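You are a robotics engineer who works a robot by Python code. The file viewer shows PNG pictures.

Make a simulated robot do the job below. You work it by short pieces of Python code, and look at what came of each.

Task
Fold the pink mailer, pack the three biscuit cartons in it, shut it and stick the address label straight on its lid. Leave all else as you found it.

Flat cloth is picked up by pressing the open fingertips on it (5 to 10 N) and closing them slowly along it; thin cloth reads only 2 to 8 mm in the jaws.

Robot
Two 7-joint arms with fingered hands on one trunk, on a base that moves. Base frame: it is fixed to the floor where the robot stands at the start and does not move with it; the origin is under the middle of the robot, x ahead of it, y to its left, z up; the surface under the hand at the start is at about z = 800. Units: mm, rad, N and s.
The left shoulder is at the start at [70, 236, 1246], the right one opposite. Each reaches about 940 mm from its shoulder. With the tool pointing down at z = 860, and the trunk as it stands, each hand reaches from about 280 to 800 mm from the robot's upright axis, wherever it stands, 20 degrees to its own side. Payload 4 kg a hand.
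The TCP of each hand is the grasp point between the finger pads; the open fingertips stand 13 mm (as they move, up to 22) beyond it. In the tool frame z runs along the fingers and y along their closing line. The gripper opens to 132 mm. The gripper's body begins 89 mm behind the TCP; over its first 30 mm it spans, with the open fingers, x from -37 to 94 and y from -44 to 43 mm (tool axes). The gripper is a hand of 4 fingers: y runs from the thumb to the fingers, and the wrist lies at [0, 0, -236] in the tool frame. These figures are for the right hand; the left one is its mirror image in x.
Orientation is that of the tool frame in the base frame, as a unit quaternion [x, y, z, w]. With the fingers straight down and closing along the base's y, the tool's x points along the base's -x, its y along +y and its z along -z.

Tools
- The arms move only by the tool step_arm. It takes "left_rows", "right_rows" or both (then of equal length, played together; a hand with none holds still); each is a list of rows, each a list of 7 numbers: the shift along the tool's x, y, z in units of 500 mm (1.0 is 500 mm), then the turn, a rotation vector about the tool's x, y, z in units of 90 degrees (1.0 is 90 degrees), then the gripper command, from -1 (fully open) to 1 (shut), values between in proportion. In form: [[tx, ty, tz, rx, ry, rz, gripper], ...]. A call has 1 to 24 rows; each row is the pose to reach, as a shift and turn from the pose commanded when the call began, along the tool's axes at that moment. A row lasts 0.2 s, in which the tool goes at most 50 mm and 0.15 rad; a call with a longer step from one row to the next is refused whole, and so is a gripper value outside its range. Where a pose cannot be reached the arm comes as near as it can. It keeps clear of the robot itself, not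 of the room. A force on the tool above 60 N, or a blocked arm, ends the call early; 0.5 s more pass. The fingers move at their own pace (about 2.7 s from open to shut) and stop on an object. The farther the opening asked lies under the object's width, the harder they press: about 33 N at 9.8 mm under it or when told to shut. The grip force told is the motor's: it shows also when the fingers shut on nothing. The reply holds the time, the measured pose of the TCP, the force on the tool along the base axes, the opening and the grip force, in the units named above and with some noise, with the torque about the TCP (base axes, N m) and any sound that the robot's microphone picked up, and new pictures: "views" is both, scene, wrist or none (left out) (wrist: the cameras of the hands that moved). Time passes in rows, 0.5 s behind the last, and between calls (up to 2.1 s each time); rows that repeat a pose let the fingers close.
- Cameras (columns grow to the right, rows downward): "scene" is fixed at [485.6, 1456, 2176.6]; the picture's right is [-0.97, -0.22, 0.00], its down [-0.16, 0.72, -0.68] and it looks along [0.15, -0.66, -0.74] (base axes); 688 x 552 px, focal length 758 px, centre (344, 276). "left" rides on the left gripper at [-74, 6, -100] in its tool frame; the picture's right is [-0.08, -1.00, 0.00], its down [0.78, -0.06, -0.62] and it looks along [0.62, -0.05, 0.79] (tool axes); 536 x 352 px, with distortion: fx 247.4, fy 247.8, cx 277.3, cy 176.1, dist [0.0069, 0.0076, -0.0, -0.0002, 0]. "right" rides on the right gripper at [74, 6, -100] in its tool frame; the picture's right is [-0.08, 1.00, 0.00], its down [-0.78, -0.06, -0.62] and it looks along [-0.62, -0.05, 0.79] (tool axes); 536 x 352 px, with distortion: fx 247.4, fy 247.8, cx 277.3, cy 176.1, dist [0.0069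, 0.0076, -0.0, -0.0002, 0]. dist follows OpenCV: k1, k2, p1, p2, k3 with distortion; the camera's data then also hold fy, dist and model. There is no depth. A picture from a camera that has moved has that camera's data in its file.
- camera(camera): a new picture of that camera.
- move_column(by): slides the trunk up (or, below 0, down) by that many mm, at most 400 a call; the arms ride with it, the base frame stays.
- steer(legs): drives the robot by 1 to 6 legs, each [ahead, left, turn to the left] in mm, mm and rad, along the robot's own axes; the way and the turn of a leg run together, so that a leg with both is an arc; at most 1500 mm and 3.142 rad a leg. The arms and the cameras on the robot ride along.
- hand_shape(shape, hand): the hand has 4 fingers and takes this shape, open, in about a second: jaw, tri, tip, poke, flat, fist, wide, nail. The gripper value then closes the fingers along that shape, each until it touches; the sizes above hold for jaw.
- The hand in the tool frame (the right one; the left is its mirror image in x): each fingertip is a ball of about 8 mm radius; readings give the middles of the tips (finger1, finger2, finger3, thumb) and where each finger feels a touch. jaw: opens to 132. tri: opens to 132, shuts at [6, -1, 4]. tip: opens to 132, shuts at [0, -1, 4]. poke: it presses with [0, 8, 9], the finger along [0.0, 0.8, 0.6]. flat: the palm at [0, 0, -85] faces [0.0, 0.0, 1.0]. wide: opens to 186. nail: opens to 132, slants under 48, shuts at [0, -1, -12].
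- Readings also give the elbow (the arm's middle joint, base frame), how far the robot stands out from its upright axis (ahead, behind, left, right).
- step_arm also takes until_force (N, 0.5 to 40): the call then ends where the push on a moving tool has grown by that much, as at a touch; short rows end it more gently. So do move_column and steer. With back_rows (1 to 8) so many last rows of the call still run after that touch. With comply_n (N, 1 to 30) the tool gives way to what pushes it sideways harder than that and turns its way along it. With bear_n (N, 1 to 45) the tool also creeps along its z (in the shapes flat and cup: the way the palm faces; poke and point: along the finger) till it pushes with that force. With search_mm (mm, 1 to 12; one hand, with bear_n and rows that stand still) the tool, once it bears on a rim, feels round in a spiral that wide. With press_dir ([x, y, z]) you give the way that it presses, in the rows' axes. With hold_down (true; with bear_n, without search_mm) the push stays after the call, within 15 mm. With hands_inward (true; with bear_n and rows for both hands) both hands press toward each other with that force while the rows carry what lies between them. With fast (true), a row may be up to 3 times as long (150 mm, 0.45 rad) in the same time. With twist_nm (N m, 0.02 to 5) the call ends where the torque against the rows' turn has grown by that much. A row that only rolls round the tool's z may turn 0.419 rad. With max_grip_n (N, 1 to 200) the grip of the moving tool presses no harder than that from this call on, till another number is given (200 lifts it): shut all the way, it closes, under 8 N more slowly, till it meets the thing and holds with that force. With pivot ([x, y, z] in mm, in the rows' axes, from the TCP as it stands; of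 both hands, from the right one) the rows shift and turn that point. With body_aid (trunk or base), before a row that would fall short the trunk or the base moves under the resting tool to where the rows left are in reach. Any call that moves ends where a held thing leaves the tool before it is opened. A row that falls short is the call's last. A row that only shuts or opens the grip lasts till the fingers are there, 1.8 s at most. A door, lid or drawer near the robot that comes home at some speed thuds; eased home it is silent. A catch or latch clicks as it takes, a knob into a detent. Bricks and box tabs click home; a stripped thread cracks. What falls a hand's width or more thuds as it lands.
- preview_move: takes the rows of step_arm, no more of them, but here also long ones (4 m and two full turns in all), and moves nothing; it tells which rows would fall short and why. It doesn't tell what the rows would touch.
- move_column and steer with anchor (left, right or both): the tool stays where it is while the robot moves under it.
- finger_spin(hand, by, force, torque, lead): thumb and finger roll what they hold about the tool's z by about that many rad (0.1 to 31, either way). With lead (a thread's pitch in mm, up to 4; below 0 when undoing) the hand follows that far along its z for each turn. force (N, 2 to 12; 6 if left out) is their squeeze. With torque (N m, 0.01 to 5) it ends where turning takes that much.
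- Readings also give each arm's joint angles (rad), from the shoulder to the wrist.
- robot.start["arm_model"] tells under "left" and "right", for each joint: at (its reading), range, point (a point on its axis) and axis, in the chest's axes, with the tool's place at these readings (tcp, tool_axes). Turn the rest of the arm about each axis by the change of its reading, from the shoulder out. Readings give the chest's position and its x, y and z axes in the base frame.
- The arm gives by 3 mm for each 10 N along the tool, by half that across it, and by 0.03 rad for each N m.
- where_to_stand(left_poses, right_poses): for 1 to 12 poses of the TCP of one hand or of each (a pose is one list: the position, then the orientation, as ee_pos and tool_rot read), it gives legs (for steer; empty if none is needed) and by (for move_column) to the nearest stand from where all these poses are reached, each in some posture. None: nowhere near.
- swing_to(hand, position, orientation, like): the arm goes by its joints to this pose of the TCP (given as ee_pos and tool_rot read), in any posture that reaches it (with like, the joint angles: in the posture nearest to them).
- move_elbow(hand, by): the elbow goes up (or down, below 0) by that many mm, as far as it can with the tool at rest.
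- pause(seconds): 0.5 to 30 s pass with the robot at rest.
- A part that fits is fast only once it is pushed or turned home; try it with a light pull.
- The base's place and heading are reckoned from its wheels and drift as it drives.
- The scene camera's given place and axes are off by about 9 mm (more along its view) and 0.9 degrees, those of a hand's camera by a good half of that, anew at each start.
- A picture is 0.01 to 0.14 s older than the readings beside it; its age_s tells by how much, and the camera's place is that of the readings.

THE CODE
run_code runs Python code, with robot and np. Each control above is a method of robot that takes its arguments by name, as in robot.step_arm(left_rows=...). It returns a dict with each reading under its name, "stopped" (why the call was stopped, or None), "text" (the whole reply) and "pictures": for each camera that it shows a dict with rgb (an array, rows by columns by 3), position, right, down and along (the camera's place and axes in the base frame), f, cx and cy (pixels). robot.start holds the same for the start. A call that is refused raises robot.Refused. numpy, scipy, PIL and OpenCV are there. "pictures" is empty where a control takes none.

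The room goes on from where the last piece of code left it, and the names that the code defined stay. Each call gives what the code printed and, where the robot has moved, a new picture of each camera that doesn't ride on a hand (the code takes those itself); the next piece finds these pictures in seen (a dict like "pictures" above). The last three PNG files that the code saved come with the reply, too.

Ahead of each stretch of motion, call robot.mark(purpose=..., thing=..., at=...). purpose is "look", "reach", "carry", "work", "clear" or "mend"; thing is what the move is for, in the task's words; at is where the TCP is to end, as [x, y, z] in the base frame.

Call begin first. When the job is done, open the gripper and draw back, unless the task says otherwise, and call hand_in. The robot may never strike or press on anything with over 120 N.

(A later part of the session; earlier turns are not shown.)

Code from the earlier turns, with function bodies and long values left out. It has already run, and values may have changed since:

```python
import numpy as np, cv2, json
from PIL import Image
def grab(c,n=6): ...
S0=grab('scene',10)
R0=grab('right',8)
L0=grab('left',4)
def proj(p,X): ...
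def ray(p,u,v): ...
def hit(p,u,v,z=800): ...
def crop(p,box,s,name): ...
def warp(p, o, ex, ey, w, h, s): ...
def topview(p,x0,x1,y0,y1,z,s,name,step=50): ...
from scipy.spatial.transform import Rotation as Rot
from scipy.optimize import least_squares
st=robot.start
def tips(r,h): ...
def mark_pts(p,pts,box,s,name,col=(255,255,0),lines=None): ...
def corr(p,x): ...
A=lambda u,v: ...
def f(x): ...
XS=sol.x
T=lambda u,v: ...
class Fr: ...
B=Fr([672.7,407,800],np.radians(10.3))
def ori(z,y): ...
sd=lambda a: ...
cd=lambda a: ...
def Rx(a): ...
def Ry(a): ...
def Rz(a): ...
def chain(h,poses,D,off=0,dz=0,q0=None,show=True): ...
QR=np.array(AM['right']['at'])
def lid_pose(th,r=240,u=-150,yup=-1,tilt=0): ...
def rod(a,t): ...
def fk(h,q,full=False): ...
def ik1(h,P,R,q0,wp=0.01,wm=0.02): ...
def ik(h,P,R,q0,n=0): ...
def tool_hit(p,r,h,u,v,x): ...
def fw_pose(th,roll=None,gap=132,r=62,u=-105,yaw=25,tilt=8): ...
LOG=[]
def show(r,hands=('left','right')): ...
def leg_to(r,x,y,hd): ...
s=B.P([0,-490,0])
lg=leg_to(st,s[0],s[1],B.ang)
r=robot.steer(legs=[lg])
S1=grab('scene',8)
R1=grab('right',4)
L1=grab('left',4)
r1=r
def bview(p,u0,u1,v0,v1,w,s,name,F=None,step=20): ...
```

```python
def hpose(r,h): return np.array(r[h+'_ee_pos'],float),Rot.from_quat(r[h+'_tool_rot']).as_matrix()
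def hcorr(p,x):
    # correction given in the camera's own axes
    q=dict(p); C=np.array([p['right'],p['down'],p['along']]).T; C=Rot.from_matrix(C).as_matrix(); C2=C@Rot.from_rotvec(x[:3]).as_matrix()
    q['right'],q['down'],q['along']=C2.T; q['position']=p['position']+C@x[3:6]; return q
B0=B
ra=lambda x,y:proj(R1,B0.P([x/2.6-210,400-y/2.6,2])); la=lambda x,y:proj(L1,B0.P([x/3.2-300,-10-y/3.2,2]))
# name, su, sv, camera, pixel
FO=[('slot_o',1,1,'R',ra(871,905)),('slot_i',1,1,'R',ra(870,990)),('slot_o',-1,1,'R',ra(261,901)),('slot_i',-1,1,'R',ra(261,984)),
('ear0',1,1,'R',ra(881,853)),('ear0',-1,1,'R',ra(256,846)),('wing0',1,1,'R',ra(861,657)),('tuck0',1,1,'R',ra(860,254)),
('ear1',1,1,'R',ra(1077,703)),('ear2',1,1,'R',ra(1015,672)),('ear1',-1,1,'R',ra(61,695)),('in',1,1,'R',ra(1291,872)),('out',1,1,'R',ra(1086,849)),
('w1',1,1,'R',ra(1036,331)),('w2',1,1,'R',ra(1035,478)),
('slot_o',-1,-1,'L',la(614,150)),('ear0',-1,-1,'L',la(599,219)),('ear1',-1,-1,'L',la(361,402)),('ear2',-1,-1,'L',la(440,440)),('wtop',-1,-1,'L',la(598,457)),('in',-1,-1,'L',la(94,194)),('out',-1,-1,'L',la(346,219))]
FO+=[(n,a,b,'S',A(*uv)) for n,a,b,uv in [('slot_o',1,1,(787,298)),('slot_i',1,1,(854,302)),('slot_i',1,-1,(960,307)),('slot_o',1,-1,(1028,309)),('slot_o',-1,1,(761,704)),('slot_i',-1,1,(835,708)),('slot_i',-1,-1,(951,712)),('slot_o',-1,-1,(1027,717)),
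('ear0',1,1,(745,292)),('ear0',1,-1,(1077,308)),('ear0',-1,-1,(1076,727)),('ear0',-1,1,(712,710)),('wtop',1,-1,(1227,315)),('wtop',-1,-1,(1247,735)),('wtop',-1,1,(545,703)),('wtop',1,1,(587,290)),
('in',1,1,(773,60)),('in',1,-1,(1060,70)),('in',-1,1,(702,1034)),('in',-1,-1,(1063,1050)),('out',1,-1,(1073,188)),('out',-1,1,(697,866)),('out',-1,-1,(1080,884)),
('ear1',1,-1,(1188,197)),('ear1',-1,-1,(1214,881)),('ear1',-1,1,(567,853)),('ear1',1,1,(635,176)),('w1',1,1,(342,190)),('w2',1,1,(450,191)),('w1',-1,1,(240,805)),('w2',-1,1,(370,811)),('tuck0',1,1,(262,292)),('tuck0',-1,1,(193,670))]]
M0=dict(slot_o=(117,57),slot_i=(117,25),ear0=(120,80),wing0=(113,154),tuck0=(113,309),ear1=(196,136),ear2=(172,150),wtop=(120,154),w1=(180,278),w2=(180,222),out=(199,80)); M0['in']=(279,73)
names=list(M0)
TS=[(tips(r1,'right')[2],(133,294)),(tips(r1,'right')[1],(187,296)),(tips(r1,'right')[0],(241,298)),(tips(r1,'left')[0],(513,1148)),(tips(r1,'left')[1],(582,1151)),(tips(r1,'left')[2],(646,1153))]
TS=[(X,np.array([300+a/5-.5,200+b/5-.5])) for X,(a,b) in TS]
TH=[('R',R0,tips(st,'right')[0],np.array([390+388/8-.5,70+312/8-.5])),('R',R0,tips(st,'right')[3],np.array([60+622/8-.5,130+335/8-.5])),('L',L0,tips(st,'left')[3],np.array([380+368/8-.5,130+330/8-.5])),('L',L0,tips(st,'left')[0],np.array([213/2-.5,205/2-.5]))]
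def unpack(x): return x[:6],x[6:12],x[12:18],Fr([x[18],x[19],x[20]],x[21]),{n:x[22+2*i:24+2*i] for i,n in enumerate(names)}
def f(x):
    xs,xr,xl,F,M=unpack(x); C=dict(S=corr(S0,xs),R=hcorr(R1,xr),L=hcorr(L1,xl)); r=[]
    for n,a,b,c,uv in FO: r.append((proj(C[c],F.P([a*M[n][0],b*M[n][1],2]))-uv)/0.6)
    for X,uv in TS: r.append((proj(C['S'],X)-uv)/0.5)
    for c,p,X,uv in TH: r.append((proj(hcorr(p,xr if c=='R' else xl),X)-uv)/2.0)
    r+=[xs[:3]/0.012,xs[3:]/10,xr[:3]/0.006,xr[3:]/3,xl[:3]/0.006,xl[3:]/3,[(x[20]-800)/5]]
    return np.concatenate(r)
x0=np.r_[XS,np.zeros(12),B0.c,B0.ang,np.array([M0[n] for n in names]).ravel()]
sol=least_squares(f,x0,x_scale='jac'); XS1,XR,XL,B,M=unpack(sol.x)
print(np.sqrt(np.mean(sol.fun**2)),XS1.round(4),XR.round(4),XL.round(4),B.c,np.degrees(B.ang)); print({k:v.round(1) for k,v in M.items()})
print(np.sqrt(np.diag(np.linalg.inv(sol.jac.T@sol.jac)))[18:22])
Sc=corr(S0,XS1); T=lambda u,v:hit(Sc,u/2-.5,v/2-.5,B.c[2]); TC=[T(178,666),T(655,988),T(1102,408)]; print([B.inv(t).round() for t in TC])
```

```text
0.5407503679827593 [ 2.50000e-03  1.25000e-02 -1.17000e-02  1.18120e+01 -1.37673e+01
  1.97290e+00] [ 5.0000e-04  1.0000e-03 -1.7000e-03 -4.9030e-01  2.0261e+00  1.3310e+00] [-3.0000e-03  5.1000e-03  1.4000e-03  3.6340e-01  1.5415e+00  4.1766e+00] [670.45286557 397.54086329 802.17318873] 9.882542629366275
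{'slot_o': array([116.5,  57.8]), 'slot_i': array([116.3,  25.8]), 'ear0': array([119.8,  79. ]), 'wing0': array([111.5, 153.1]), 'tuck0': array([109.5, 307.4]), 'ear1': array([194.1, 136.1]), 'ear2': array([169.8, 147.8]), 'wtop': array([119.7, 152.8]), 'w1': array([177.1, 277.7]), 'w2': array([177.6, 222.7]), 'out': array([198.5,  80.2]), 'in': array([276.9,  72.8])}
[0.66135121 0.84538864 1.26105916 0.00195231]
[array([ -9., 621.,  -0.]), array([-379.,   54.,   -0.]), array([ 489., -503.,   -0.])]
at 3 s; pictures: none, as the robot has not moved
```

```python
from scipy.spatial.transform import Slerp, RotationSpline
from scipy.interpolate import PchipInterpolator, CubicSpline
CMD={h:hpose(r1,h) for h in ['left','right']}; GR={'left':-1.,'right':-1.}; LAST=r1
def gv(gap,full=132): return float(np.clip(1-2*gap/full,-1,1))
def BP(p,R,g=None,F=None):
    F=F or B; return (F.P(p),F.R@R,g)
def curB(h,F=None):
    F=F or B; return F.inv(CMD[h][0]),F.R.T@CMD[h][1]
def dense(h,wps,smooth=True):
    Ps=[CMD[h][0]]+[np.array(w[0],float) for w in wps]; Rs=[CMD[h][1]]+[w[1] for w in wps]; Gs=[GR[h]]
    for w in wps: Gs.append(Gs[-1] if len(w)<3 or w[2] is None else w[2])
    Rr=Rot.from_matrix(np.array(Rs)); Ps=np.array(Ps)
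    d=np.maximum(np.maximum(np.linalg.norm(np.diff(Ps,axis=0),axis=1),(Rr[:-1].inv()*Rr[1:]).magnitude()*330),1e-2)
    s=np.r_[0,np.cumsum(d)]; t=np.linspace(0,s[-1],600)
    P=PchipInterpolator(s,Ps)(t) if smooth else np.array([np.interp(t,s,Ps[:,i]) for i in range(3)]).T
    Rd=Slerp(s,Rr)(np.clip(t,0,s[-1])); G=np.interp(t,s,Gs)
    L=np.r_[0,np.cumsum(np.maximum(np.maximum(np.linalg.norm(np.diff(P,axis=0),axis=1),(Rd[:-1].inv()*Rd[1:]).magnitude()*330),1e-7))]
    return L,P,Rd,G
def plan(paths,step=40,n=None,smooth=True,ease=True,hold=0):
    D={h:dense(h,w,smooth) for h,w in paths.items()}
    Lm=max(d[0][-1] for d in D.values())
    if n is None: n=max(1,int(np.ceil(Lm/step))+(1 if ease and Lm>2*step else 0))
    w=np.ones(n)
    if ease and n>=4: w[0]=w[-1]=0.5
    fr=np.cumsum(w)/w.sum(); out={}
    for h,(L,P,Rd,G) in D.items():
        s=np.clip(fr*L[-1],0,L[-1]); Rr=Slerp(L,Rd)(s).as_matrix()
        out[h]=[(np.array([np.interp(x,L,P[:,i]) for i in range(3)]),Rr[k],float(np.interp(x,L,G))) for k,x in enumerate(s)]
        out[h]+=[out[h][-1]]*hold
    return out
def rows(h,seq,base=None):
    p0,R0_=base or CMD[h]
    return [[float(a) for a in np.r_[R0_.T@(p-p0)/500,Rot.from_matrix(R0_.T@R).as_rotvec()/(np.pi/2),np.clip(g,-1,1)]] for p,R,g in seq]
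def prev(pl):
    kw={}
    for h,seq in pl.items():
        if len(seq)>24: seq=[seq[int(round(i))] for i in np.linspace(0,len(seq)-1,24)]
        kw[h+'_rows']=rows(h,seq)
    t=robot.preview_move(**kw); print('PREVIEW',t['text']); return t
def sync(r,hands):
    for h in hands:
        p,R=hpose(r,h); Ft=R.T@np.array(r[h+'_contact_force'])
        if np.linalg.norm(Ft)>2: p=p-R@(Ft*[.15,.15,.3])
        CMD[h]=(p,R)
TIPLOG=[]
def run(pl,quiet=False,**kw):
    global LAST
    n=len(next(iter(pl.values()))); k=int(np.ceil(n/24)); cuts=np.linspace(0,n,k+1).round().astype(int)
    for a,b in zip(cuts[:-1],cuts[1:]):
        r=robot.step_arm(**{h+'_rows':rows(h,seq[a:b]) for h,seq in pl.items()},**kw); LAST=r; LOG.append(r['text'])
        for h,seq in pl.items():
            CMD[h]=(seq[b-1][0],seq[b-1][1]); GR[h]=seq[b-1][2]
            TIPLOG.append((h,r[h+'_shape'],r[h+'_finger_gap'],r[h+'_fingertips']))
        if r['stopped'] or 'bear_n' in kw or 'comply_n' in kw: sync(r,pl.keys())
        if r['stopped']: break
    if not quiet:
        show(r)
        for h in pl:
            p,R=hpose(r,h); print('   err',h,((p-CMD[h][0])@B.R).round(1),np.degrees(Rot.from_matrix(R@CMD[h][1].T).as_rotvec()@B.R).round(1))
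    return r
def go(left=None,right=None,step=40,n=None,smooth=True,ease=True,hold=0,dry=False,quiet=False,**kw):
    pl=plan({h:w for h,w in (('left',left),('right',right)) if w},step,n,smooth,ease,hold)
    if dry: print('rows',len(next(iter(pl.values())))); prev(pl); return pl
    return run(pl,quiet=quiet,**kw)
def mk(purpose,thing,p,F=None): robot.mark(purpose=purpose,thing=thing,at=[float(round(a)) for a in (F or B).P(p)])
def cam(c,n=4):
    p=grab(c,n); return corr(p,XS1) if c=='scene' else hcorr(p,XR if c=='right' else XL)
DOWN_R=ori([0,0,-1],[-1,0,0]); DOWN_L=ori([0,0,-1],[1,0,0])
p_pre,R_pre=fw_pose(0,gap=60,tilt=3); p_pre=p_pre+[-35,-45,-8]
pl0,Rl0=curB('left'); print(pl0,Rl0.round(2))
for nm,Rm in [('a',ori([.45,.15,-.88],[0,1,0])),('b',ori([.45,.15,-.88],[0,-1,0]))]:
    Lw=[BP([-240,-170,160],Rm,gv(90)),BP(p_pre+[-20,-5,40],ori([.85,.38,-.3],[0,0,1]),gv(60)),BP(p_pre,R_pre)]
    Rw=[BP([55,10,100],DOWN_R,gv(60)),BP([45,5,40],DOWN_R)]
    pl=go(left=Lw,right=Rw,dry=True)
    q=np.array(r1['left_joint angles']); Ch=np.array(r1['chest axes']).T; cp=np.array(r1['chest position'])
    for p,R,g in pl['left'][::2]:
        q,e,er,pts=ik1('left',Ch.T@(p-cp),Ch.T@R,q); print(q.round(2),round(e),round(er,2))
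```

```text
[-289.4962032  -100.4575618   229.62681127] [[ 0. -1.  0.]
 [-1. -0. -0.]
 [ 0. -0. -1.]]
rows 28
PREVIEW left hand would fall short: row 4, 5, 6, 7, 8, 9, 10, 11, 12, 13, 14, 15, 16, 17, 18, 19, 20, 21, 22, 23, 24 (row 4: joint 4 at its end (1 is at the shoulder); short by 8.0 mm and 0.105 rad; another posture of the arm reaches the last pose; with body_aid the robot looks for a place from which the rows are in reach)
left fingertips at the last pose, as now bent (base frame): [[446.0, 482.0, 899.0], [465.0, 496.0, 899.0], [484.0, 509.0, 899.0], [460.0, 503.0, 749.0]]
right fingertips at the last pose, as now bent (base frame): [[648.0, 422.0, 838.0], [670.0, 426.0, 838.0], [693.0, 430.0, 838.0], [696.0, 279.0, 838.0]]
[-0.44  2.29  0.51  2.36 -1.05  0.39 -1.95] 0 0.0
[-0.37  2.2   0.46  2.46 -1.01  0.3  -2.16] 0 0.0
[-1.06  1.85  1.33  2.49 -1.45  0.21 -2.44] 6 0.02
[-1.13  1.75  1.35  2.49 -1.39  0.19 -2.75] 16 0.04
[-1.13  1.73  1.3   2.49 -1.3   0.18 -2.98] 23 0.07
[-0.33  2.55 -0.    2.49 -0.26  0.22 -2.98] 43 0.16
[-0.46  2.55  0.23  2.49 -0.36  0.17 -2.98] 69 0.27
[-0.66  2.55  0.5   2.49 -0.53  0.01 -2.98] 97 0.39
[-1.11  2.55  0.91  2.49 -0.91 -0.36 -2.98] 127 0.48
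[-1.13  2.55  0.98  2.49 -0.97 -0.43 -2.98] 139 0.61
[-1.13  2.55  1.02  2.49 -1.   -0.49 -2.98] 157 0.77
[-1.13  2.55  1.04  2.49 -1.02 -0.57 -2.98] 179 0.94
[-1.13  2.55  1.04  2.49 -1.04 -0.67 -2.98] 207 1.12
[-1.13  2.55  0.94  2.49 -0.98 -0.88 -2.98] 238 1.19
rows 34
PREVIEW left hand would fall short: row 9, 10, 11, 12, 21, 22, 23, 24 (row 9: joint 4 at its end (1 is at the shoulder); short by 8.0 mm and 0.122 rad; another posture of the arm reaches the last pose; with body_aid the robot looks for a place from which the rows are in reach)
left fingertips at the last pose, as now bent (base frame): [[446.0, 482.0, 899.0], [465.0, 496.0, 899.0], [484.0, 509.0, 899.0], [460.0, 503.0, 749.0]]
right fingertips at the last pose, as now bent (base frame): [[648.0, 422.0, 838.0], [670.0, 426.0, 838.0], [693.0, 430.0, 838.0], [696.0, 279.0, 838.0]]
[-0.45  2.29  0.52  2.34 -1.05  0.42 -1.86] 0 0.0
[-0.44  2.23  0.48  2.36 -1.02  0.43 -1.65] 0 0.0
[-0.41  2.16  0.42  2.39 -0.98  0.42 -1.45] 0 0.0
[-0.35  2.08  0.33  2.42 -0.94  0.4  -1.25] 0 0.0
[-0.27  2.    0.22  2.46 -0.9   0.35 -1.06] 0 0.0
[-0.52  1.68  0.58  2.49 -1.17  0.27 -0.89] 2 0.0
[ 0.08  1.33  0.1   2.49 -1.45  0.2  -0.75] 9 0.02
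[-0.12  1.24  0.27  2.49 -1.45  0.16 -0.6 ] 11 0.03
[-0.31  1.23  0.38  2.49 -1.36  0.18 -0.44] 1 0.0
[-0.58  1.29  0.49  2.45 -1.16  0.24 -0.33] 0 0.0
[-0.64  1.23  0.49  2.4  -1.1   0.28 -0.22] 0 0.0
[-0.68  1.14  0.46  2.36 -1.06  0.31 -0.11] 0 0.0
[-0.71  1.05  0.43  2.32 -1.03  0.33  0.  ] 0 0.0
[-0.74  0.94  0.39  2.29 -0.99  0.34  0.11] 0 0.0
[-0.76  0.82  0.35  2.26 -0.96  0.33  0.21] 0 0.0
[-0.79  0.69  0.3   2.23 -0.93  0.31  0.3 ] 0 0.0
[-0.71  0.66  0.09  2.   -0.81  0.52  0.14] 0 0.0
at 3 s; pictures: scene
```

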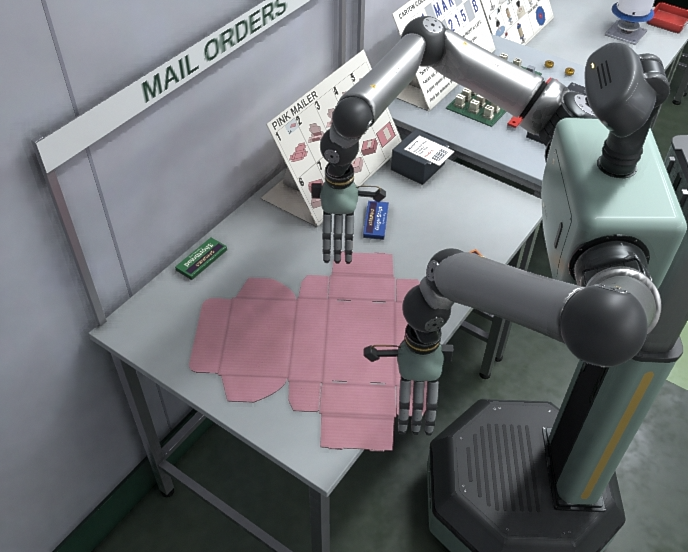

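```python
def chest(r=None):
    r=r or LAST; return np.array(r['chest position']),Rot.from_matrix(np.array(r['chest axes']).T).as_matrix()
def ikB(h,p,R,q0,F=None):
    F=F or B; cp,Ch=chest(); q,e,er,pts=ik1(h,Ch.T@(F.P(p)-cp),Ch.T@F.R@R,np.array(q0,float)); return q,e,er,F.inv(pts@Ch.T+cp)
def fkB(h,q,F=None):
    F=F or B; cp,Ch=chest(); p,R,pts,_=fk(h,q,True); return F.inv(Ch@p+cp),F.R.T@Ch@R,F.inv(pts@Ch.T+cp)
pS=np.array([-185,-215,55.]); RS=R_pre
qS,e,er,pts=ikB('left',pS,RS,[0.06,1.18,-1.16,2.01,0.2,0.45,0.57]); print(qS.round(2),e,er,pts.round())
qa=np.array(LAST['left_joint angles'])
for t in np.linspace(0,1,11):
    p,R,pts=fkB('left',qa+(qS-qa)*t); print(round(t,1),p.round(),'thumb',(p+R@[0,-76,4]).round(),'fing',(p+R@[0,74,4]).round(),'elb',pts[3].round())
```

```text
[-0.11  1.4  -1.25  2.02  0.5   0.75  0.6 ] 0.003920565349874071 7.107675677057715e-06 [[-161. -422.  443.]
 [-234. -422.  443.]
 [-337. -425.  426.]
 [-571. -423.  355.]
 [-436. -365.  115.]
 [-399. -315.   67.]
 [-349. -291.   65.]]
0.0 [-287. -105.  231.] thumb [-211. -104.  227.] fing [-361. -105.  227.] elb [-472. -297.  665.]
0.1 [-283. -111.  206.] thumb [-212.  -84.  215.] fing [-350. -138.  191.] elb [-498. -312.  642.]
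0.2 [-276. -116.  185.] thumb [-221.  -66.  200.] fing [-327. -165.  163.] elb [-521. -327.  617.]
0.3 [-269. -120.  166.] thumb [-235.  -53.  180.] fing [-297. -185.  145.] elb [-541. -342.  588.]
0.4 [-261. -124.  148.] thumb [-251.  -49.  154.] fing [-265. -197.  136.] elb [-557. -357.  558.]
0.5 [-253. -130.  131.] thumb [-263.  -55.  122.] fing [-237. -202.  135.] elb [-569. -372.  525.]
0.6 [-244. -139.  114.] thumb [-267.  -72.   87.] fing [-215. -203.  137.] elb [-577. -385.  492.]
0.7 [-233. -151.   97.] thumb [-261.  -97.   51.] fing [-199. -202.  139.] elb [-582. -397.  457.]
0.8 [-220. -168.   81.] thumb [-245. -131.   19.] fing [-189. -201.  139.] elb [-582. -407.  423.]
0.9 [-204. -189.   67.] thumb [-218. -171.   -6.] fing [-183. -204.  136.] elb [-578. -416.  388.]
1.0 [-185. -215.   55.] thumb [-185. -215.  -21.] fing [-178. -212.  129.] elb [-571. -423.  355.]
at 3 s; pictures: none, as the robot has not moved
```

```python
def swing(h,p,R,like,F=None):
    global LAST
    P_,R_,_=BP(p,R,F=F)
    r=robot.swing_to(hand=h,position=[float(a) for a in P_],orientation=[float(a) for a in Rot.from_matrix(R_).as_quat()],like=[float(a) for a in like])
    LAST=r; CMD[h]=hpose(r,h); show(r); return r
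pS=np.array([-185,-212,68.]); qS=ikB('left',pS,RS,qS)[0]
mk('reach','pink mailer',pS)
swing('left',pS,RS,qS)
La=cam('left')
mk('reach','pink mailer',[45,5,20])
go(left=[BP(p_pre,R_pre,gv(60))],right=[BP([60,15,110],DOWN_R,gv(70)),BP([45,5,34],DOWN_R,gv(60))],step=32)
print(LAST['left_fingertips'],LAST['right_fingertips'])
Lb=cam('left'); Rb=cam('right'); rb=LAST
crop(Lb,(0,0,536,352),2,'a.png'); crop(Rb,(0,0,536,352),2,'b.png')
```

```text
t 7.0 stopped: None
  left B [-184.  -212.    68.6] F [-0.5 -0.1 -0.7] gap 132.1 gf 0.0 q [-0.16  1.43 -1.19  2.06  0.49  0.74  0.59]
  right B [117.4  54.8 225.6] F [-0.6 -0.2 -0.6] gap 132.1 gf 0.0 q [ 1.94  0.43 -1.82  1.64 -1.46  0.33  1.19]
   
t 9.8 stopped: None
  left B [-142.9 -187.5   21.8] F [-0.2  0.4  0.1] gap 59.1 gf 0.1 q [-0.08  1.24 -1.18  1.96  0.36  0.66  0.54]
  right B [47.8  6.  34.4] F [-0.1  1.   0.4] gap 59.8 gf 0.1 q [ 1.74  0.22 -2.11  1.69 -1.06  0.1   1.46]
   left joints allow a turn about the tool's z of: [3.665, -2.443] | right joints allow a turn about the tool's z of: [1.571, -4.712]
   err left [-1.1 -0.2 -1.3] [-0.1  0.3  0.2]
   err right [2.8 1.  0.4] [-0.1 -0.1  0.1]
[[-22.8, 37.9, 6.1], [-0.2, 37.8, 5.8], [22.7, 38.3, 5.0], [-0.7, -39.0, 4.2]] [[23.6, 37.7, 4.8], [-0.5, 38.4, 5.2], [-22.7, 38.4, 5.1], [-0.4, -40.0, 3.0]]
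at 10 s; pictures: scene, a.png, b.png
```

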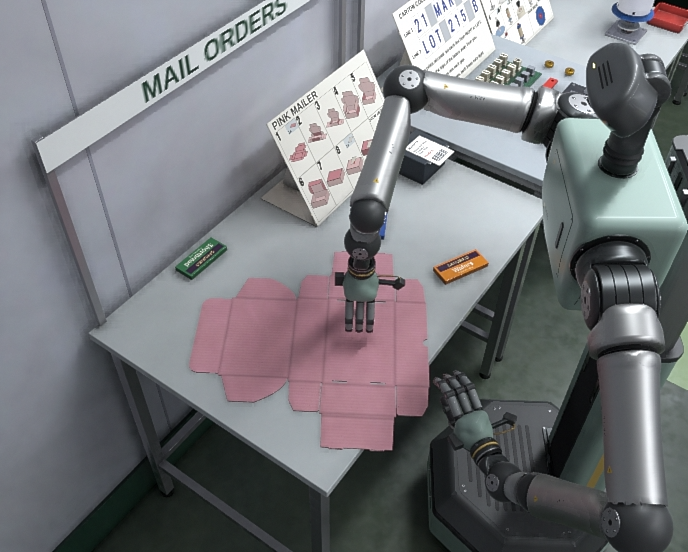

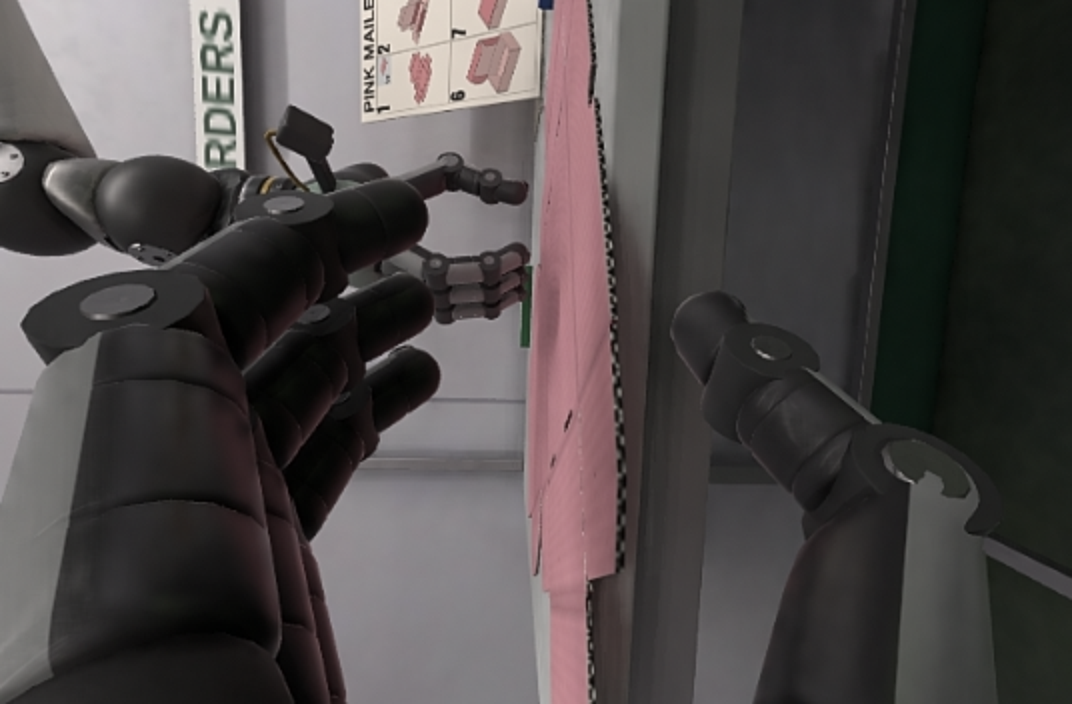

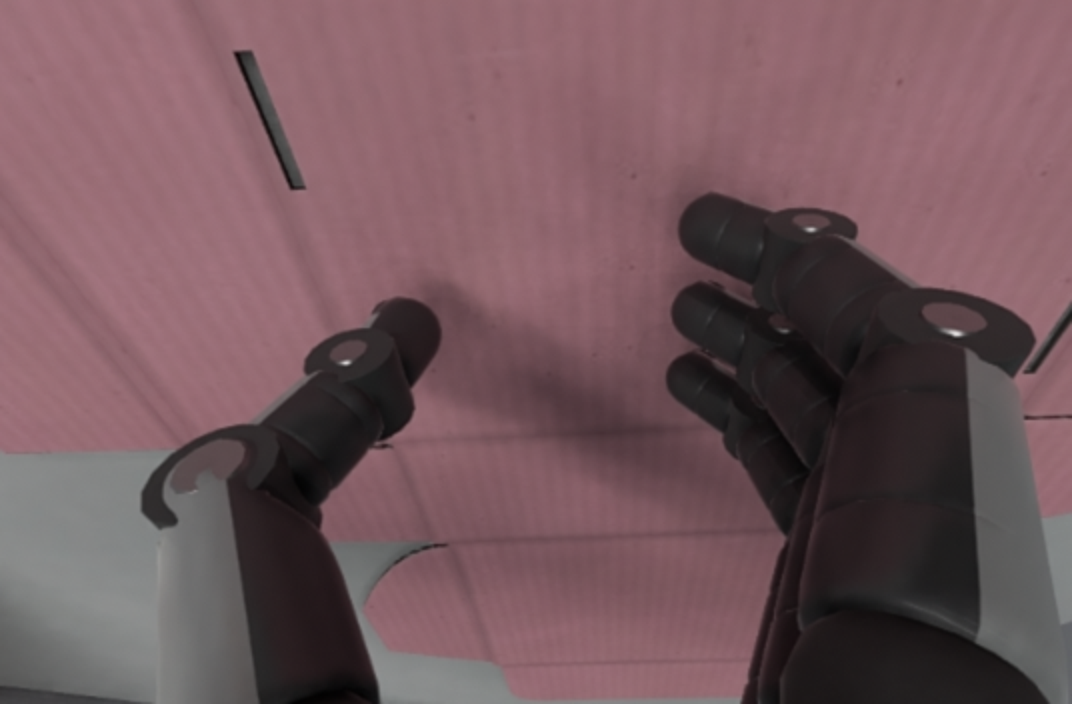

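```python
def sview(p,axis,val,a0,a1,w0,w1,s,name,F=None,step=20,flip=False):
    F=F or B
    if axis=='v': o=[a0,val,w1]; ex=F.R[:,0]
    else: o=[val,a0,w1]; ex=F.R[:,1]
    im=warp(p,F.P(o),ex,[0,0,-1],a1-a0,w1-w0,s).copy()
    for w in range(int(np.ceil(w0/step)*step),int(w1)+1,step):
        cv2.putText(im,str(w),(2,int((w1-w)*s)+4),0,0.4,(255,255,0),1)
        for a in range(int(np.ceil(a0/step)*step),int(a1)+1,step): cv2.circle(im,(int(round((a-a0)*s)),int(round((w1-w)*s))),1,(0,255,255),-1)
    for a in range(int(np.ceil(a0/step)*step),int(a1)+1,step): cv2.putText(im,str(a),(int((a-a0)*s)-12,12),0,0.35,(255,255,0),1)
    Image.fromarray(im).save(name)
sview(Lb,'v',-5,-60,160,-10,200,4.5,'a.png')
sview(Lb,'v',-152.8,-220,0,-40,30,6,'b.png',step=10)
bview(Rb,-140,220,-60,300,3,3,'c.png')
```

```text
at 10 s; pictures: a.png, b.png, c.png
```

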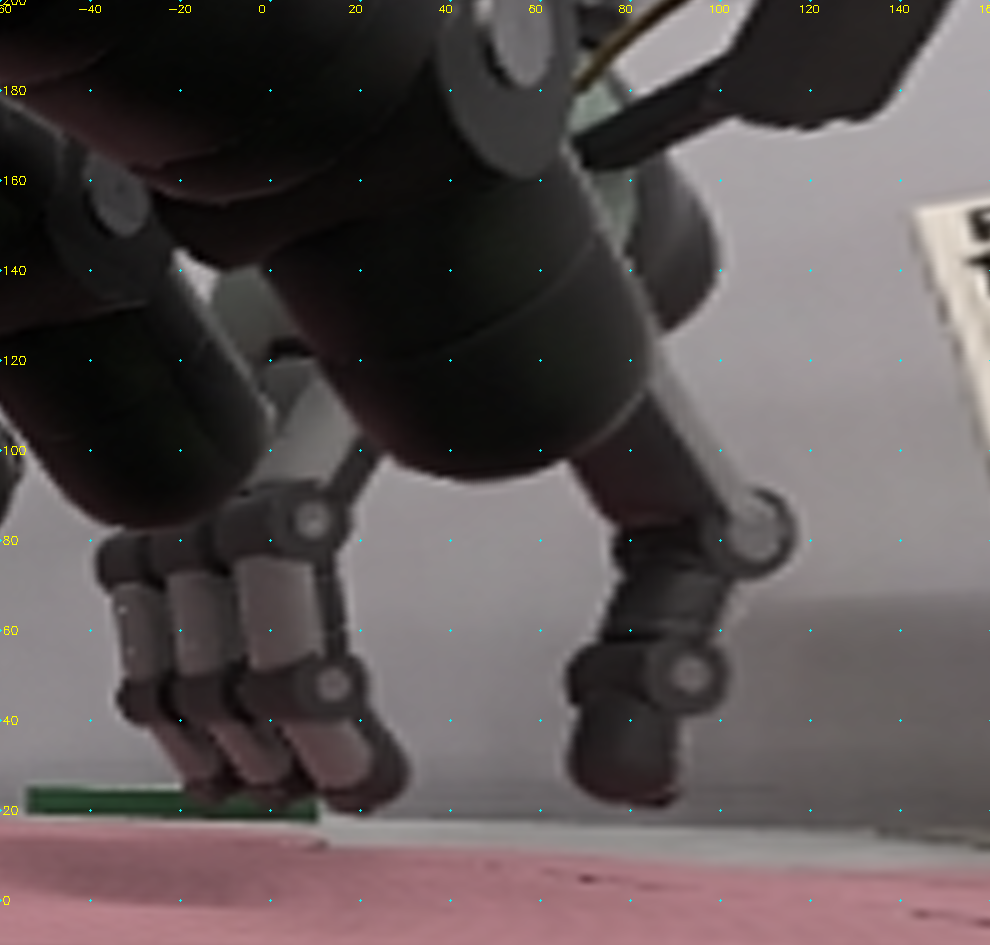

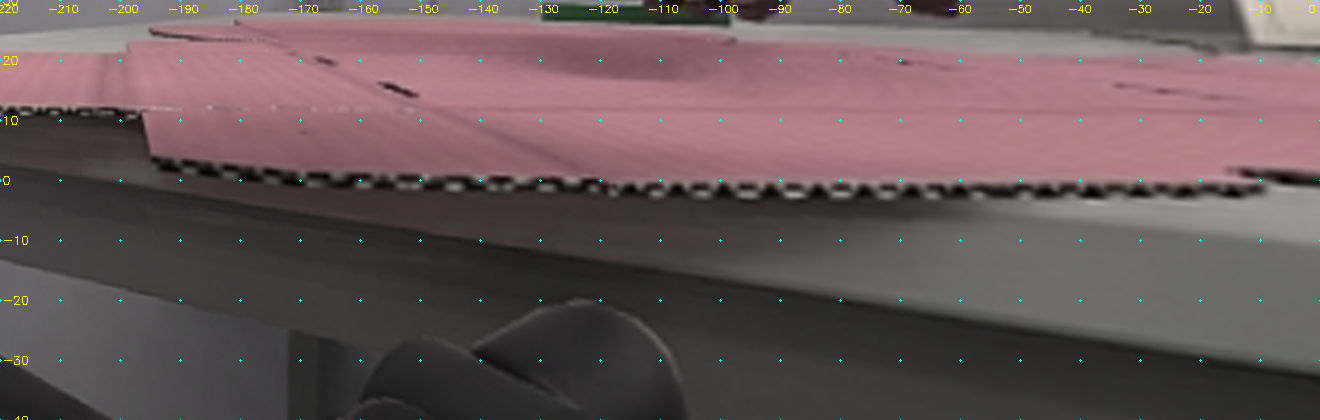

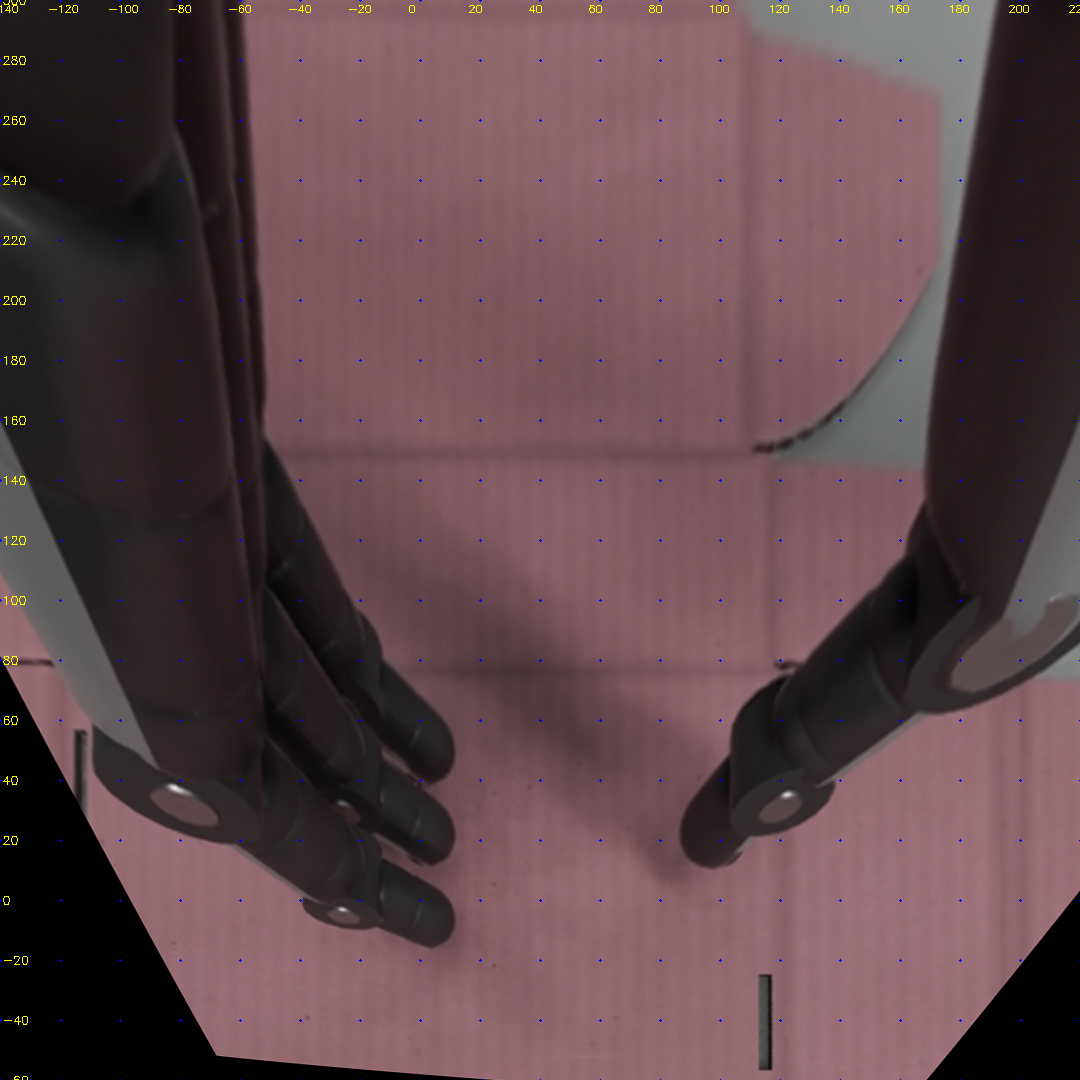

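```python
B=Fr([B.c[0],B.c[1],800],B.ang)
def fw_pose(th,roll=None,gap=60,r=62,u=-105,yaw=25,tilt=3,off=10):
    roll=th if roll is None else roll
    R=Rx(-roll)@ori([cd(yaw)*cd(tilt),sd(yaw)*cd(tilt),-sd(tilt)],[0,0,1])
    tip=np.array([u,-79.2,1.5])+Rx(-th)@np.array([0,-r,-off])
    return tip-R@np.array([0,-(gap/2+9.5),4]),R
p0,R0w=fw_pose(0); 
mk('reach','pink mailer',p0)
r=go(left=[BP(p0+[-2,-2,-6],R0w)],right=[BP([45,5,12.5],DOWN_R)],n=5,hold=1)
print(r['right_fingertips'],r['right_moment'])
```

```text
t 11.5 stopped: None
  left B [-111.1 -143.7   24.5] F [0.3 0.  0. ] gap 59.6 gf 0.1 q [ 0.04  1.15 -1.19  1.93  0.28  0.57  0.56]
  right B [45.9  4.8 16.7] F [ 1.2 -1.5 11.3] gap 59.8 gf 0.0 q [ 1.7   0.21 -2.12  1.66 -1.03  0.08  1.44]
   right_touch: [[23.5, 38.2, 14.0], [-0.2, 37.6, 14.4], [-22.6, 38.2, 13.9], [-0.8, -45.1, 13.9]] | left joints allow a turn about the tool's z of: [3.665, -2.618] | right joints allow a turn about the tool's z of: [1.745, -4.712]
   err left [-2.3  0.3 -0.7] [-0.1  0.3  0.2]
   err right [ 0.9 -0.2  4.2] [-0.1  0.1  0.3]
[[22.9, 37.1, 4.5], [-0.7, 36.4, 4.7], [-23.0, 36.6, 4.7], [-0.4, -40.0, 3.0]] [0.19, 0.07, 0.01]
at 11 s; pictures: scene
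```

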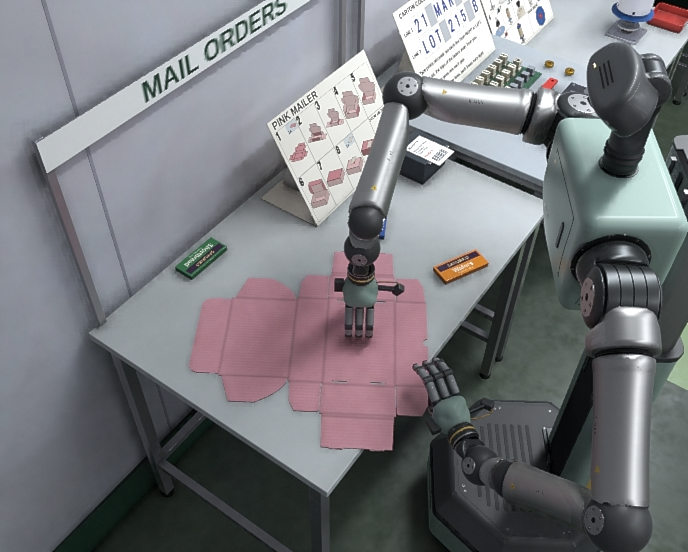

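```python
Lc=cam('left'); crop(Lc,(0,0,536,352),2,'a.png')
pe,Re=fw_pose(112,90)
mk('work','pink mailer',pe)
W_=[BP(*fw_pose(t,min(t*0.85,90))) for t in np.linspace(0,112,15)]
pl=go(left=W_,step=36,dry=True)
```

```text
rows 16
PREVIEW every row is in reach
left fingertips at the last pose, as now bent (base frame): [[667.0, 491.0, 881.0], [665.0, 501.0, 860.0], [664.0, 510.0, 839.0], [589.0, 492.0, 862.0]]
at 11 s; pictures: scene, a.png
```

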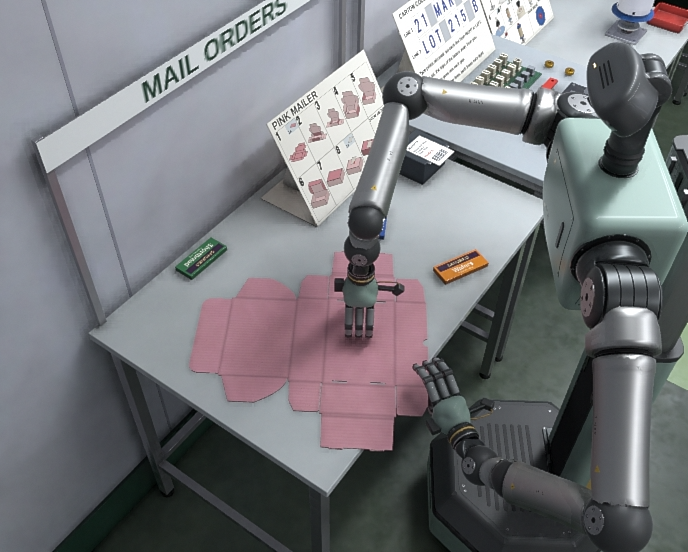

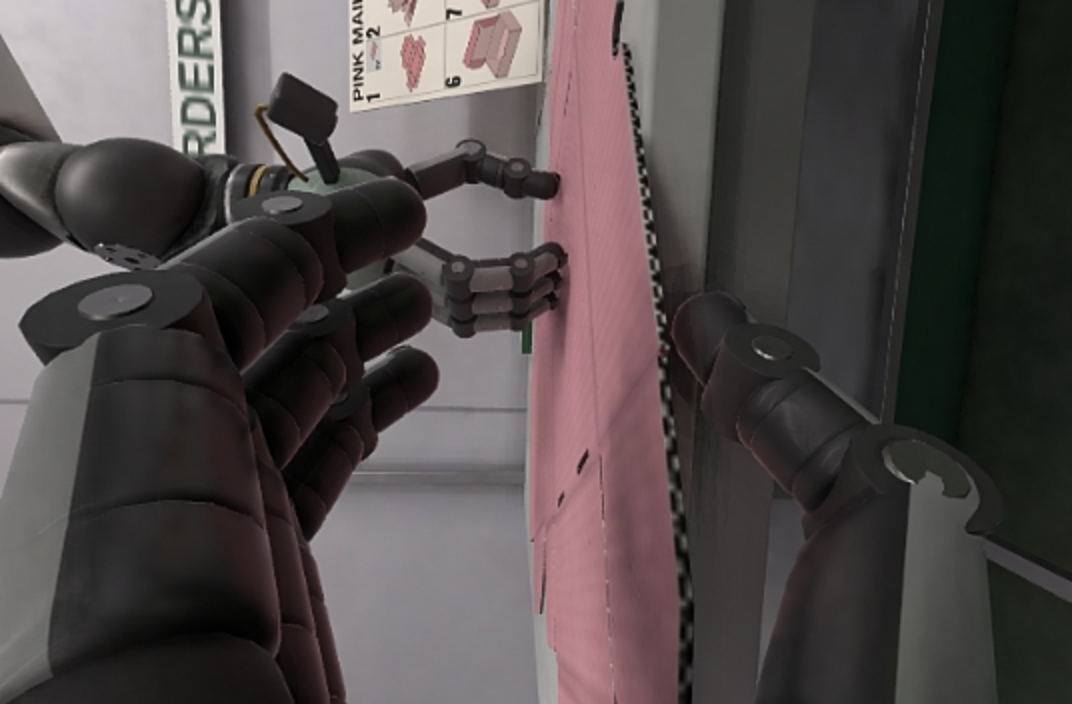

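```python
r=run(pl); print(r['left_moment'])
Ld=cam('left'); Sd=cam('scene'); crop(Ld,(0,0,536,352),2,'a.png'); crop(Sd,(280,240,480,470),5,'b.png')
```

```text
t 15.2 stopped: None
  left B [-108.8  -25.6   64.6] F [ 0.6 -2.1  1.9] gap 59.2 gf 0.0 q [ 0.68  0.97 -1.02  1.7  -0.87  0.54  2.1 ]
  right B [44.9  6.7 17.1] F [-0.9  3.1  8.5] gap 60.4 gf 0.0 q [ 1.69  0.21 -2.12  1.66 -1.03  0.07  1.44]
   left_touch: [-, -, -, [1.0, -31.2, 3.7]] | right_touch: [[23.2, 38.5, 13.8], -, [-22.3, 39.4, 14.0], -] | left joints allow a turn about the tool's z of: [5.411, -1.047]
   err left [-2.   0.   1.1] [-0.1  0.1  0.3]
[-0.02, 0.06, 0.01]
at 15 s; pictures: scene, a.png, b.png
```

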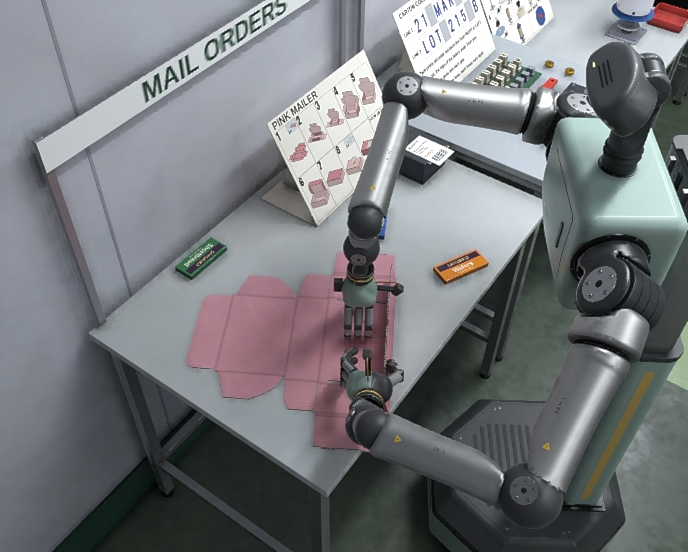

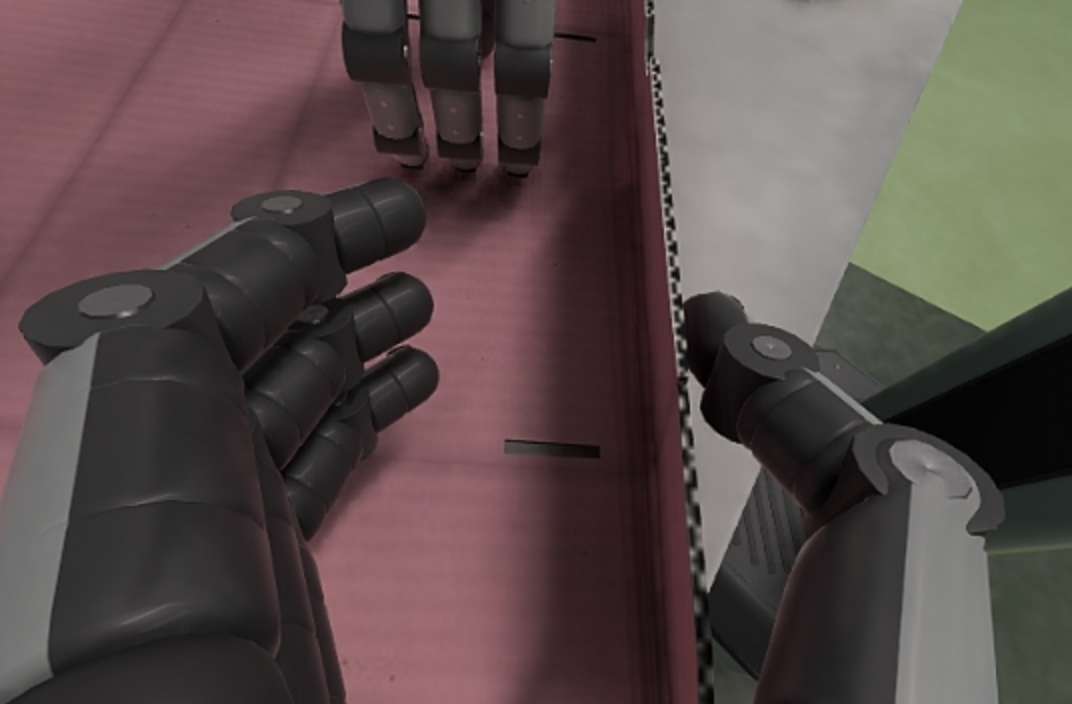

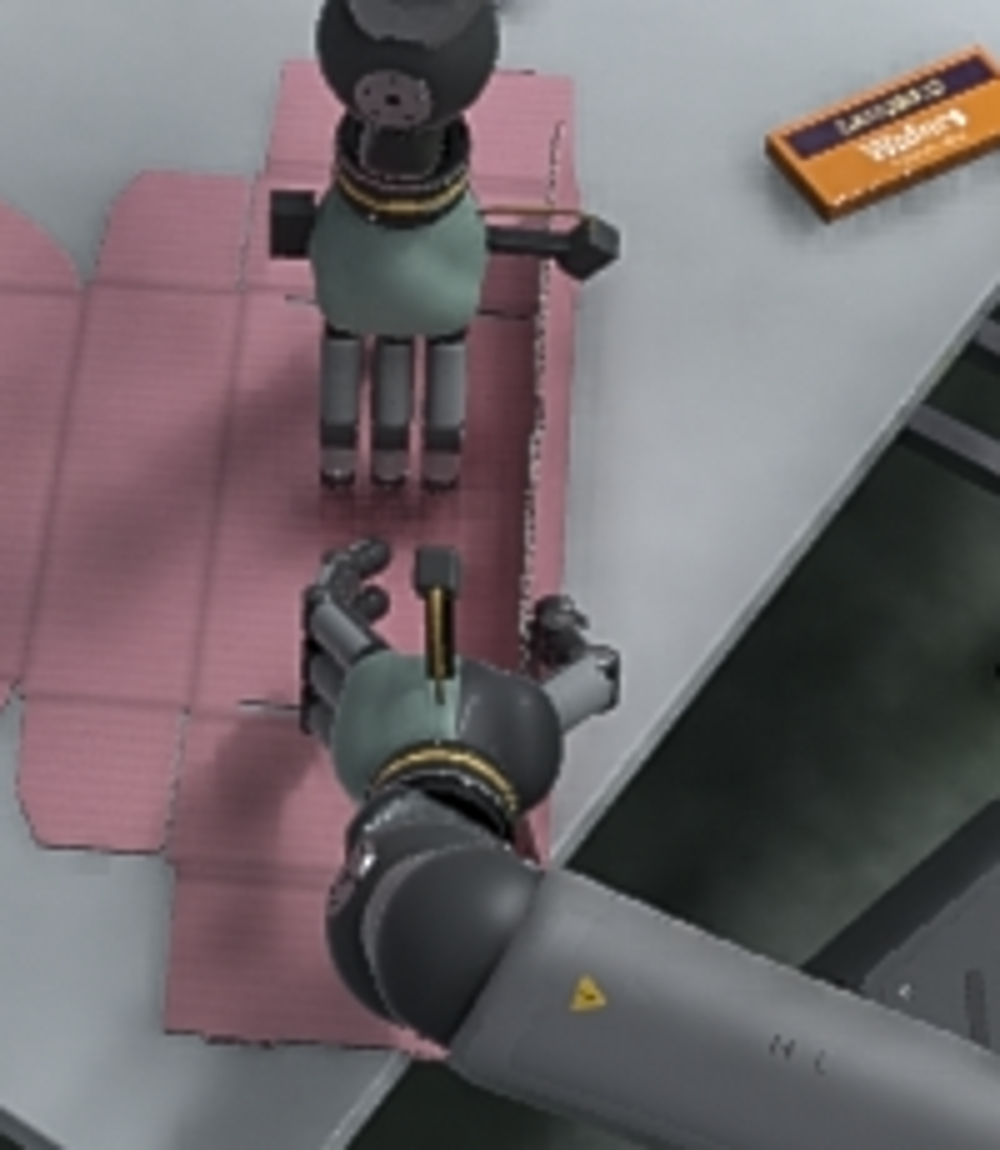

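```python
DIM=dict(a=122.3,b=79.2,H=73.6,e=119.8,Ho=74.7,sp=7.3,Hi=72.6,Ld=154.6,lw=111.5,Tk=70)
def TR(R,o):
    T=np.eye(4); T[:3,:3]=R; T[:3,3]=np.array(o)-R@np.array(o); return T
def frames(an):
    g=lambda k:an.get(k,0.); d=DIM; z=1.4; T={'base':np.eye(4)}
    T['f']=TR(Rx(-g('f')),[0,-d['b'],z]); T['b']=TR(Rx(g('b')),[0,d['b'],z])
    T['lid']=T['b']@TR(Rx(g('lid')),[0,d['b']+d['H'],z]); T['tuck']=T['lid']@TR(Rx(g('tuck')),[0,d['b']+d['H']+d['Ld'],z])
    for n,s in (('L',-1),('R',1)):
        T['ef'+n]=T['f']@TR(Ry(-s*g('ef'+n)),[s*d['e'],0,z]); T['eb'+n]=T['b']@TR(Ry(-s*g('eb'+n)),[s*d['e'],0,z])
        T['w'+n]=T['lid']@TR(Ry(-s*g('w'+n)),[s*d['lw'],0,z])
        T['o'+n]=TR(Ry(-s*g('o'+n)),[s*d['a'],0,z])
        T['s'+n]=T['o'+n]@TR(Ry(-s*g('i'+n)/2),[s*(d['a']+d['Ho']),0,z])
        T['i'+n]=T['s'+n]@TR(Ry(-s*g('i'+n)/2),[s*(d['a']+d['Ho']+d['sp']),0,z])
    return T
def polys():
    d=DIM; a,b,H,e=d['a'],d['b'],d['H'],d['e']; t=b+H; l=t+d['Ld']; P={}
    P['base']=[[(-a,-b),(a,-b),(a,b),(-a,b),(-a,-b)]]+[[(s*116.4-1.8,q*25.8),(s*116.4+1.8,q*25.8),(s*116.4+1.8,q*57.8),(s*116.4-1.8,q*57.8),(s*116.4-1.8,q*25.8)] for s in (1,-1) for q in (1,-1)]
    P['f']=[[(-e,-b),(-e,-t),(-10,-t),(-7,-t+8),(0,-t+11),(7,-t+8),(10,-t),(e,-t),(e,-b)]]; P['b']=[[(-e,b),(-e,t),(e,t),(e,b)]]
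    P['lid']=[[(-d['lw'],t),(-d['lw'],l),(d['lw'],l),(d['lw'],t)]]
    P['tuck']=[[(-109.5,l),(-108.5,l+52),(-103,l+65),(-91,l+70),(91,l+70),(103,l+65),(108.5,l+52),(109.5,l)]]
    for n,s in (('L',-1),('R',1)):
        for k,q in (('ef',-1),('eb',1)): P[k+n]=[[(s*x,q*y) for x,y in [(e,82),(191,82.5),(194.3,86),(194.3,136),(169.8,147.8),(e,151)]]]
        P['w'+n]=[[(s*x,y) for x,y in [(d['lw'],299),(177.3,277.7),(177.3,222.7),(166,200),(150,177),(133,162),(d['lw'],155)]]]
        o=a+d['Ho']; i=o+d['sp']; E=i+d['Hi']
        P['o'+n]=[[(s*a,-80),(s*o,-80),(s*o,80),(s*a,80)]]
        P['i'+n]=[[(s*x,y) for x,y in [(i,76),(E,72.8),(E,55),(E+3,53),(E+3,31),(E,29),(E,-29),(E+3,-31),(E+3,-53),(E,-55),(E,-72.8),(i,-76),(i,76)]]]
    return P
def mp(an,panel,pts,w=1.4,T=None):
    T=(T or frames(an))[panel]; pts=np.atleast_2d(np.array(pts,float)); X=np.c_[pts[:,:2],np.full(len(pts),w) if pts.shape[1]==2 else pts[:,2]]
    return X@T[:3,:3].T+T[:3,3]
def mlines(an,F=None,w=1.4):
    F=F or B; T=frames(an); return [F.P(mp(an,k,pl,w,T)) for k,L in polys().items() for pl in L]
def over(p,an,name,box=None,s=None,F=None,w=2.0,pts=[]):
    H_,W_=p['rgb'].shape[:2]; box=box or (0,0,W_,H_); s=s or (1300/max(box[2]-box[0],(box[3]-box[1])*1.2))
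    mark_pts(p,pts,box,s,name,col=(0,255,0),lines=mlines(an,F,w))
def fit(obs,an,free,F=None,pose=True):
    # obs: (picture, panel, (u,v[,w]), pixel)
    F=F or B
    def un(x):
        a=dict(an); a.update({k:x[3+i] for i,k in enumerate(free)}); return Fr([x[0],x[1],800],x[2]),a
    def f(x):
        G,a=un(x); T=frames(a); r=[]
        for p,pan,q,uv in obs: r.append(proj(p,G.P(mp(a,pan,q,2.0,T)[0]))-uv)
        k=.02 if pose else 100
        return np.r_[np.concatenate(r),k*(x[:2]-F.c[:2]),k*100*(x[2]-F.ang)]
    s=least_squares(f,np.r_[F.c[:2],F.ang,[an.get(k,0) for k in free]],x_scale='jac'); G,a=un(s.x)
    print('res',s.fun[:-3].round(1)); print('shift',F.inv(G.c).round(1),'turn',round(np.degrees(G.ang-F.ang),2),{k:round(float(a[k]),1) for k in free}); return G,a
def px(box,s): return lambda x,y:np.array([box[0]+x/s-.5,box[1]+y/s-.5])
q=px((280,240),5); h=px((0,0),2)
obs=[(Sd,'iR',(276.9,72.8),q(284,60)),(Sd,'iR',(276.9,-72.8),q(572,76)),(Sd,'iL',(-276.9,72.8),q(166,1030)),(Sd,'ebL',(-194.3,136),q(35,845)),(Sd,'ebR',(194.3,136),q(143,171)),
(Ld,'base',(-116.4,-25.8),h(505,447)),(Ld,'base',(-116.4,-57.8),h(599,453)),(Ld,'base',(116.4,-57.8),h(595,39)),(Ld,'f',(-10,-152.8),h(655,62)),(Sd,'efR',(194.3,-136),q(560,122)),(Sd,'f',(-10,-152.8),q(535,432))]
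B1,AN=fit(obs,dict(f=110),['f'])
over(Ld,AN,'a.png',F=B1); over(Sd,AN,'b.png',(180,240,440,460),F=B1)
```

```text
res [ 0.   0.  -0.   0.7 -0.3 -0.   0.5  0.1 -0.3  0.1  0.6 -0.5 -0.6 -0.9
 -0.5  2.  -0.2  0.7  0.3  0.2  0.7  0.3]
shift [-1.2  5.1  0. ] turn -2.33 {'f': 101.1}
at 15 s; pictures: a.png, b.png
```

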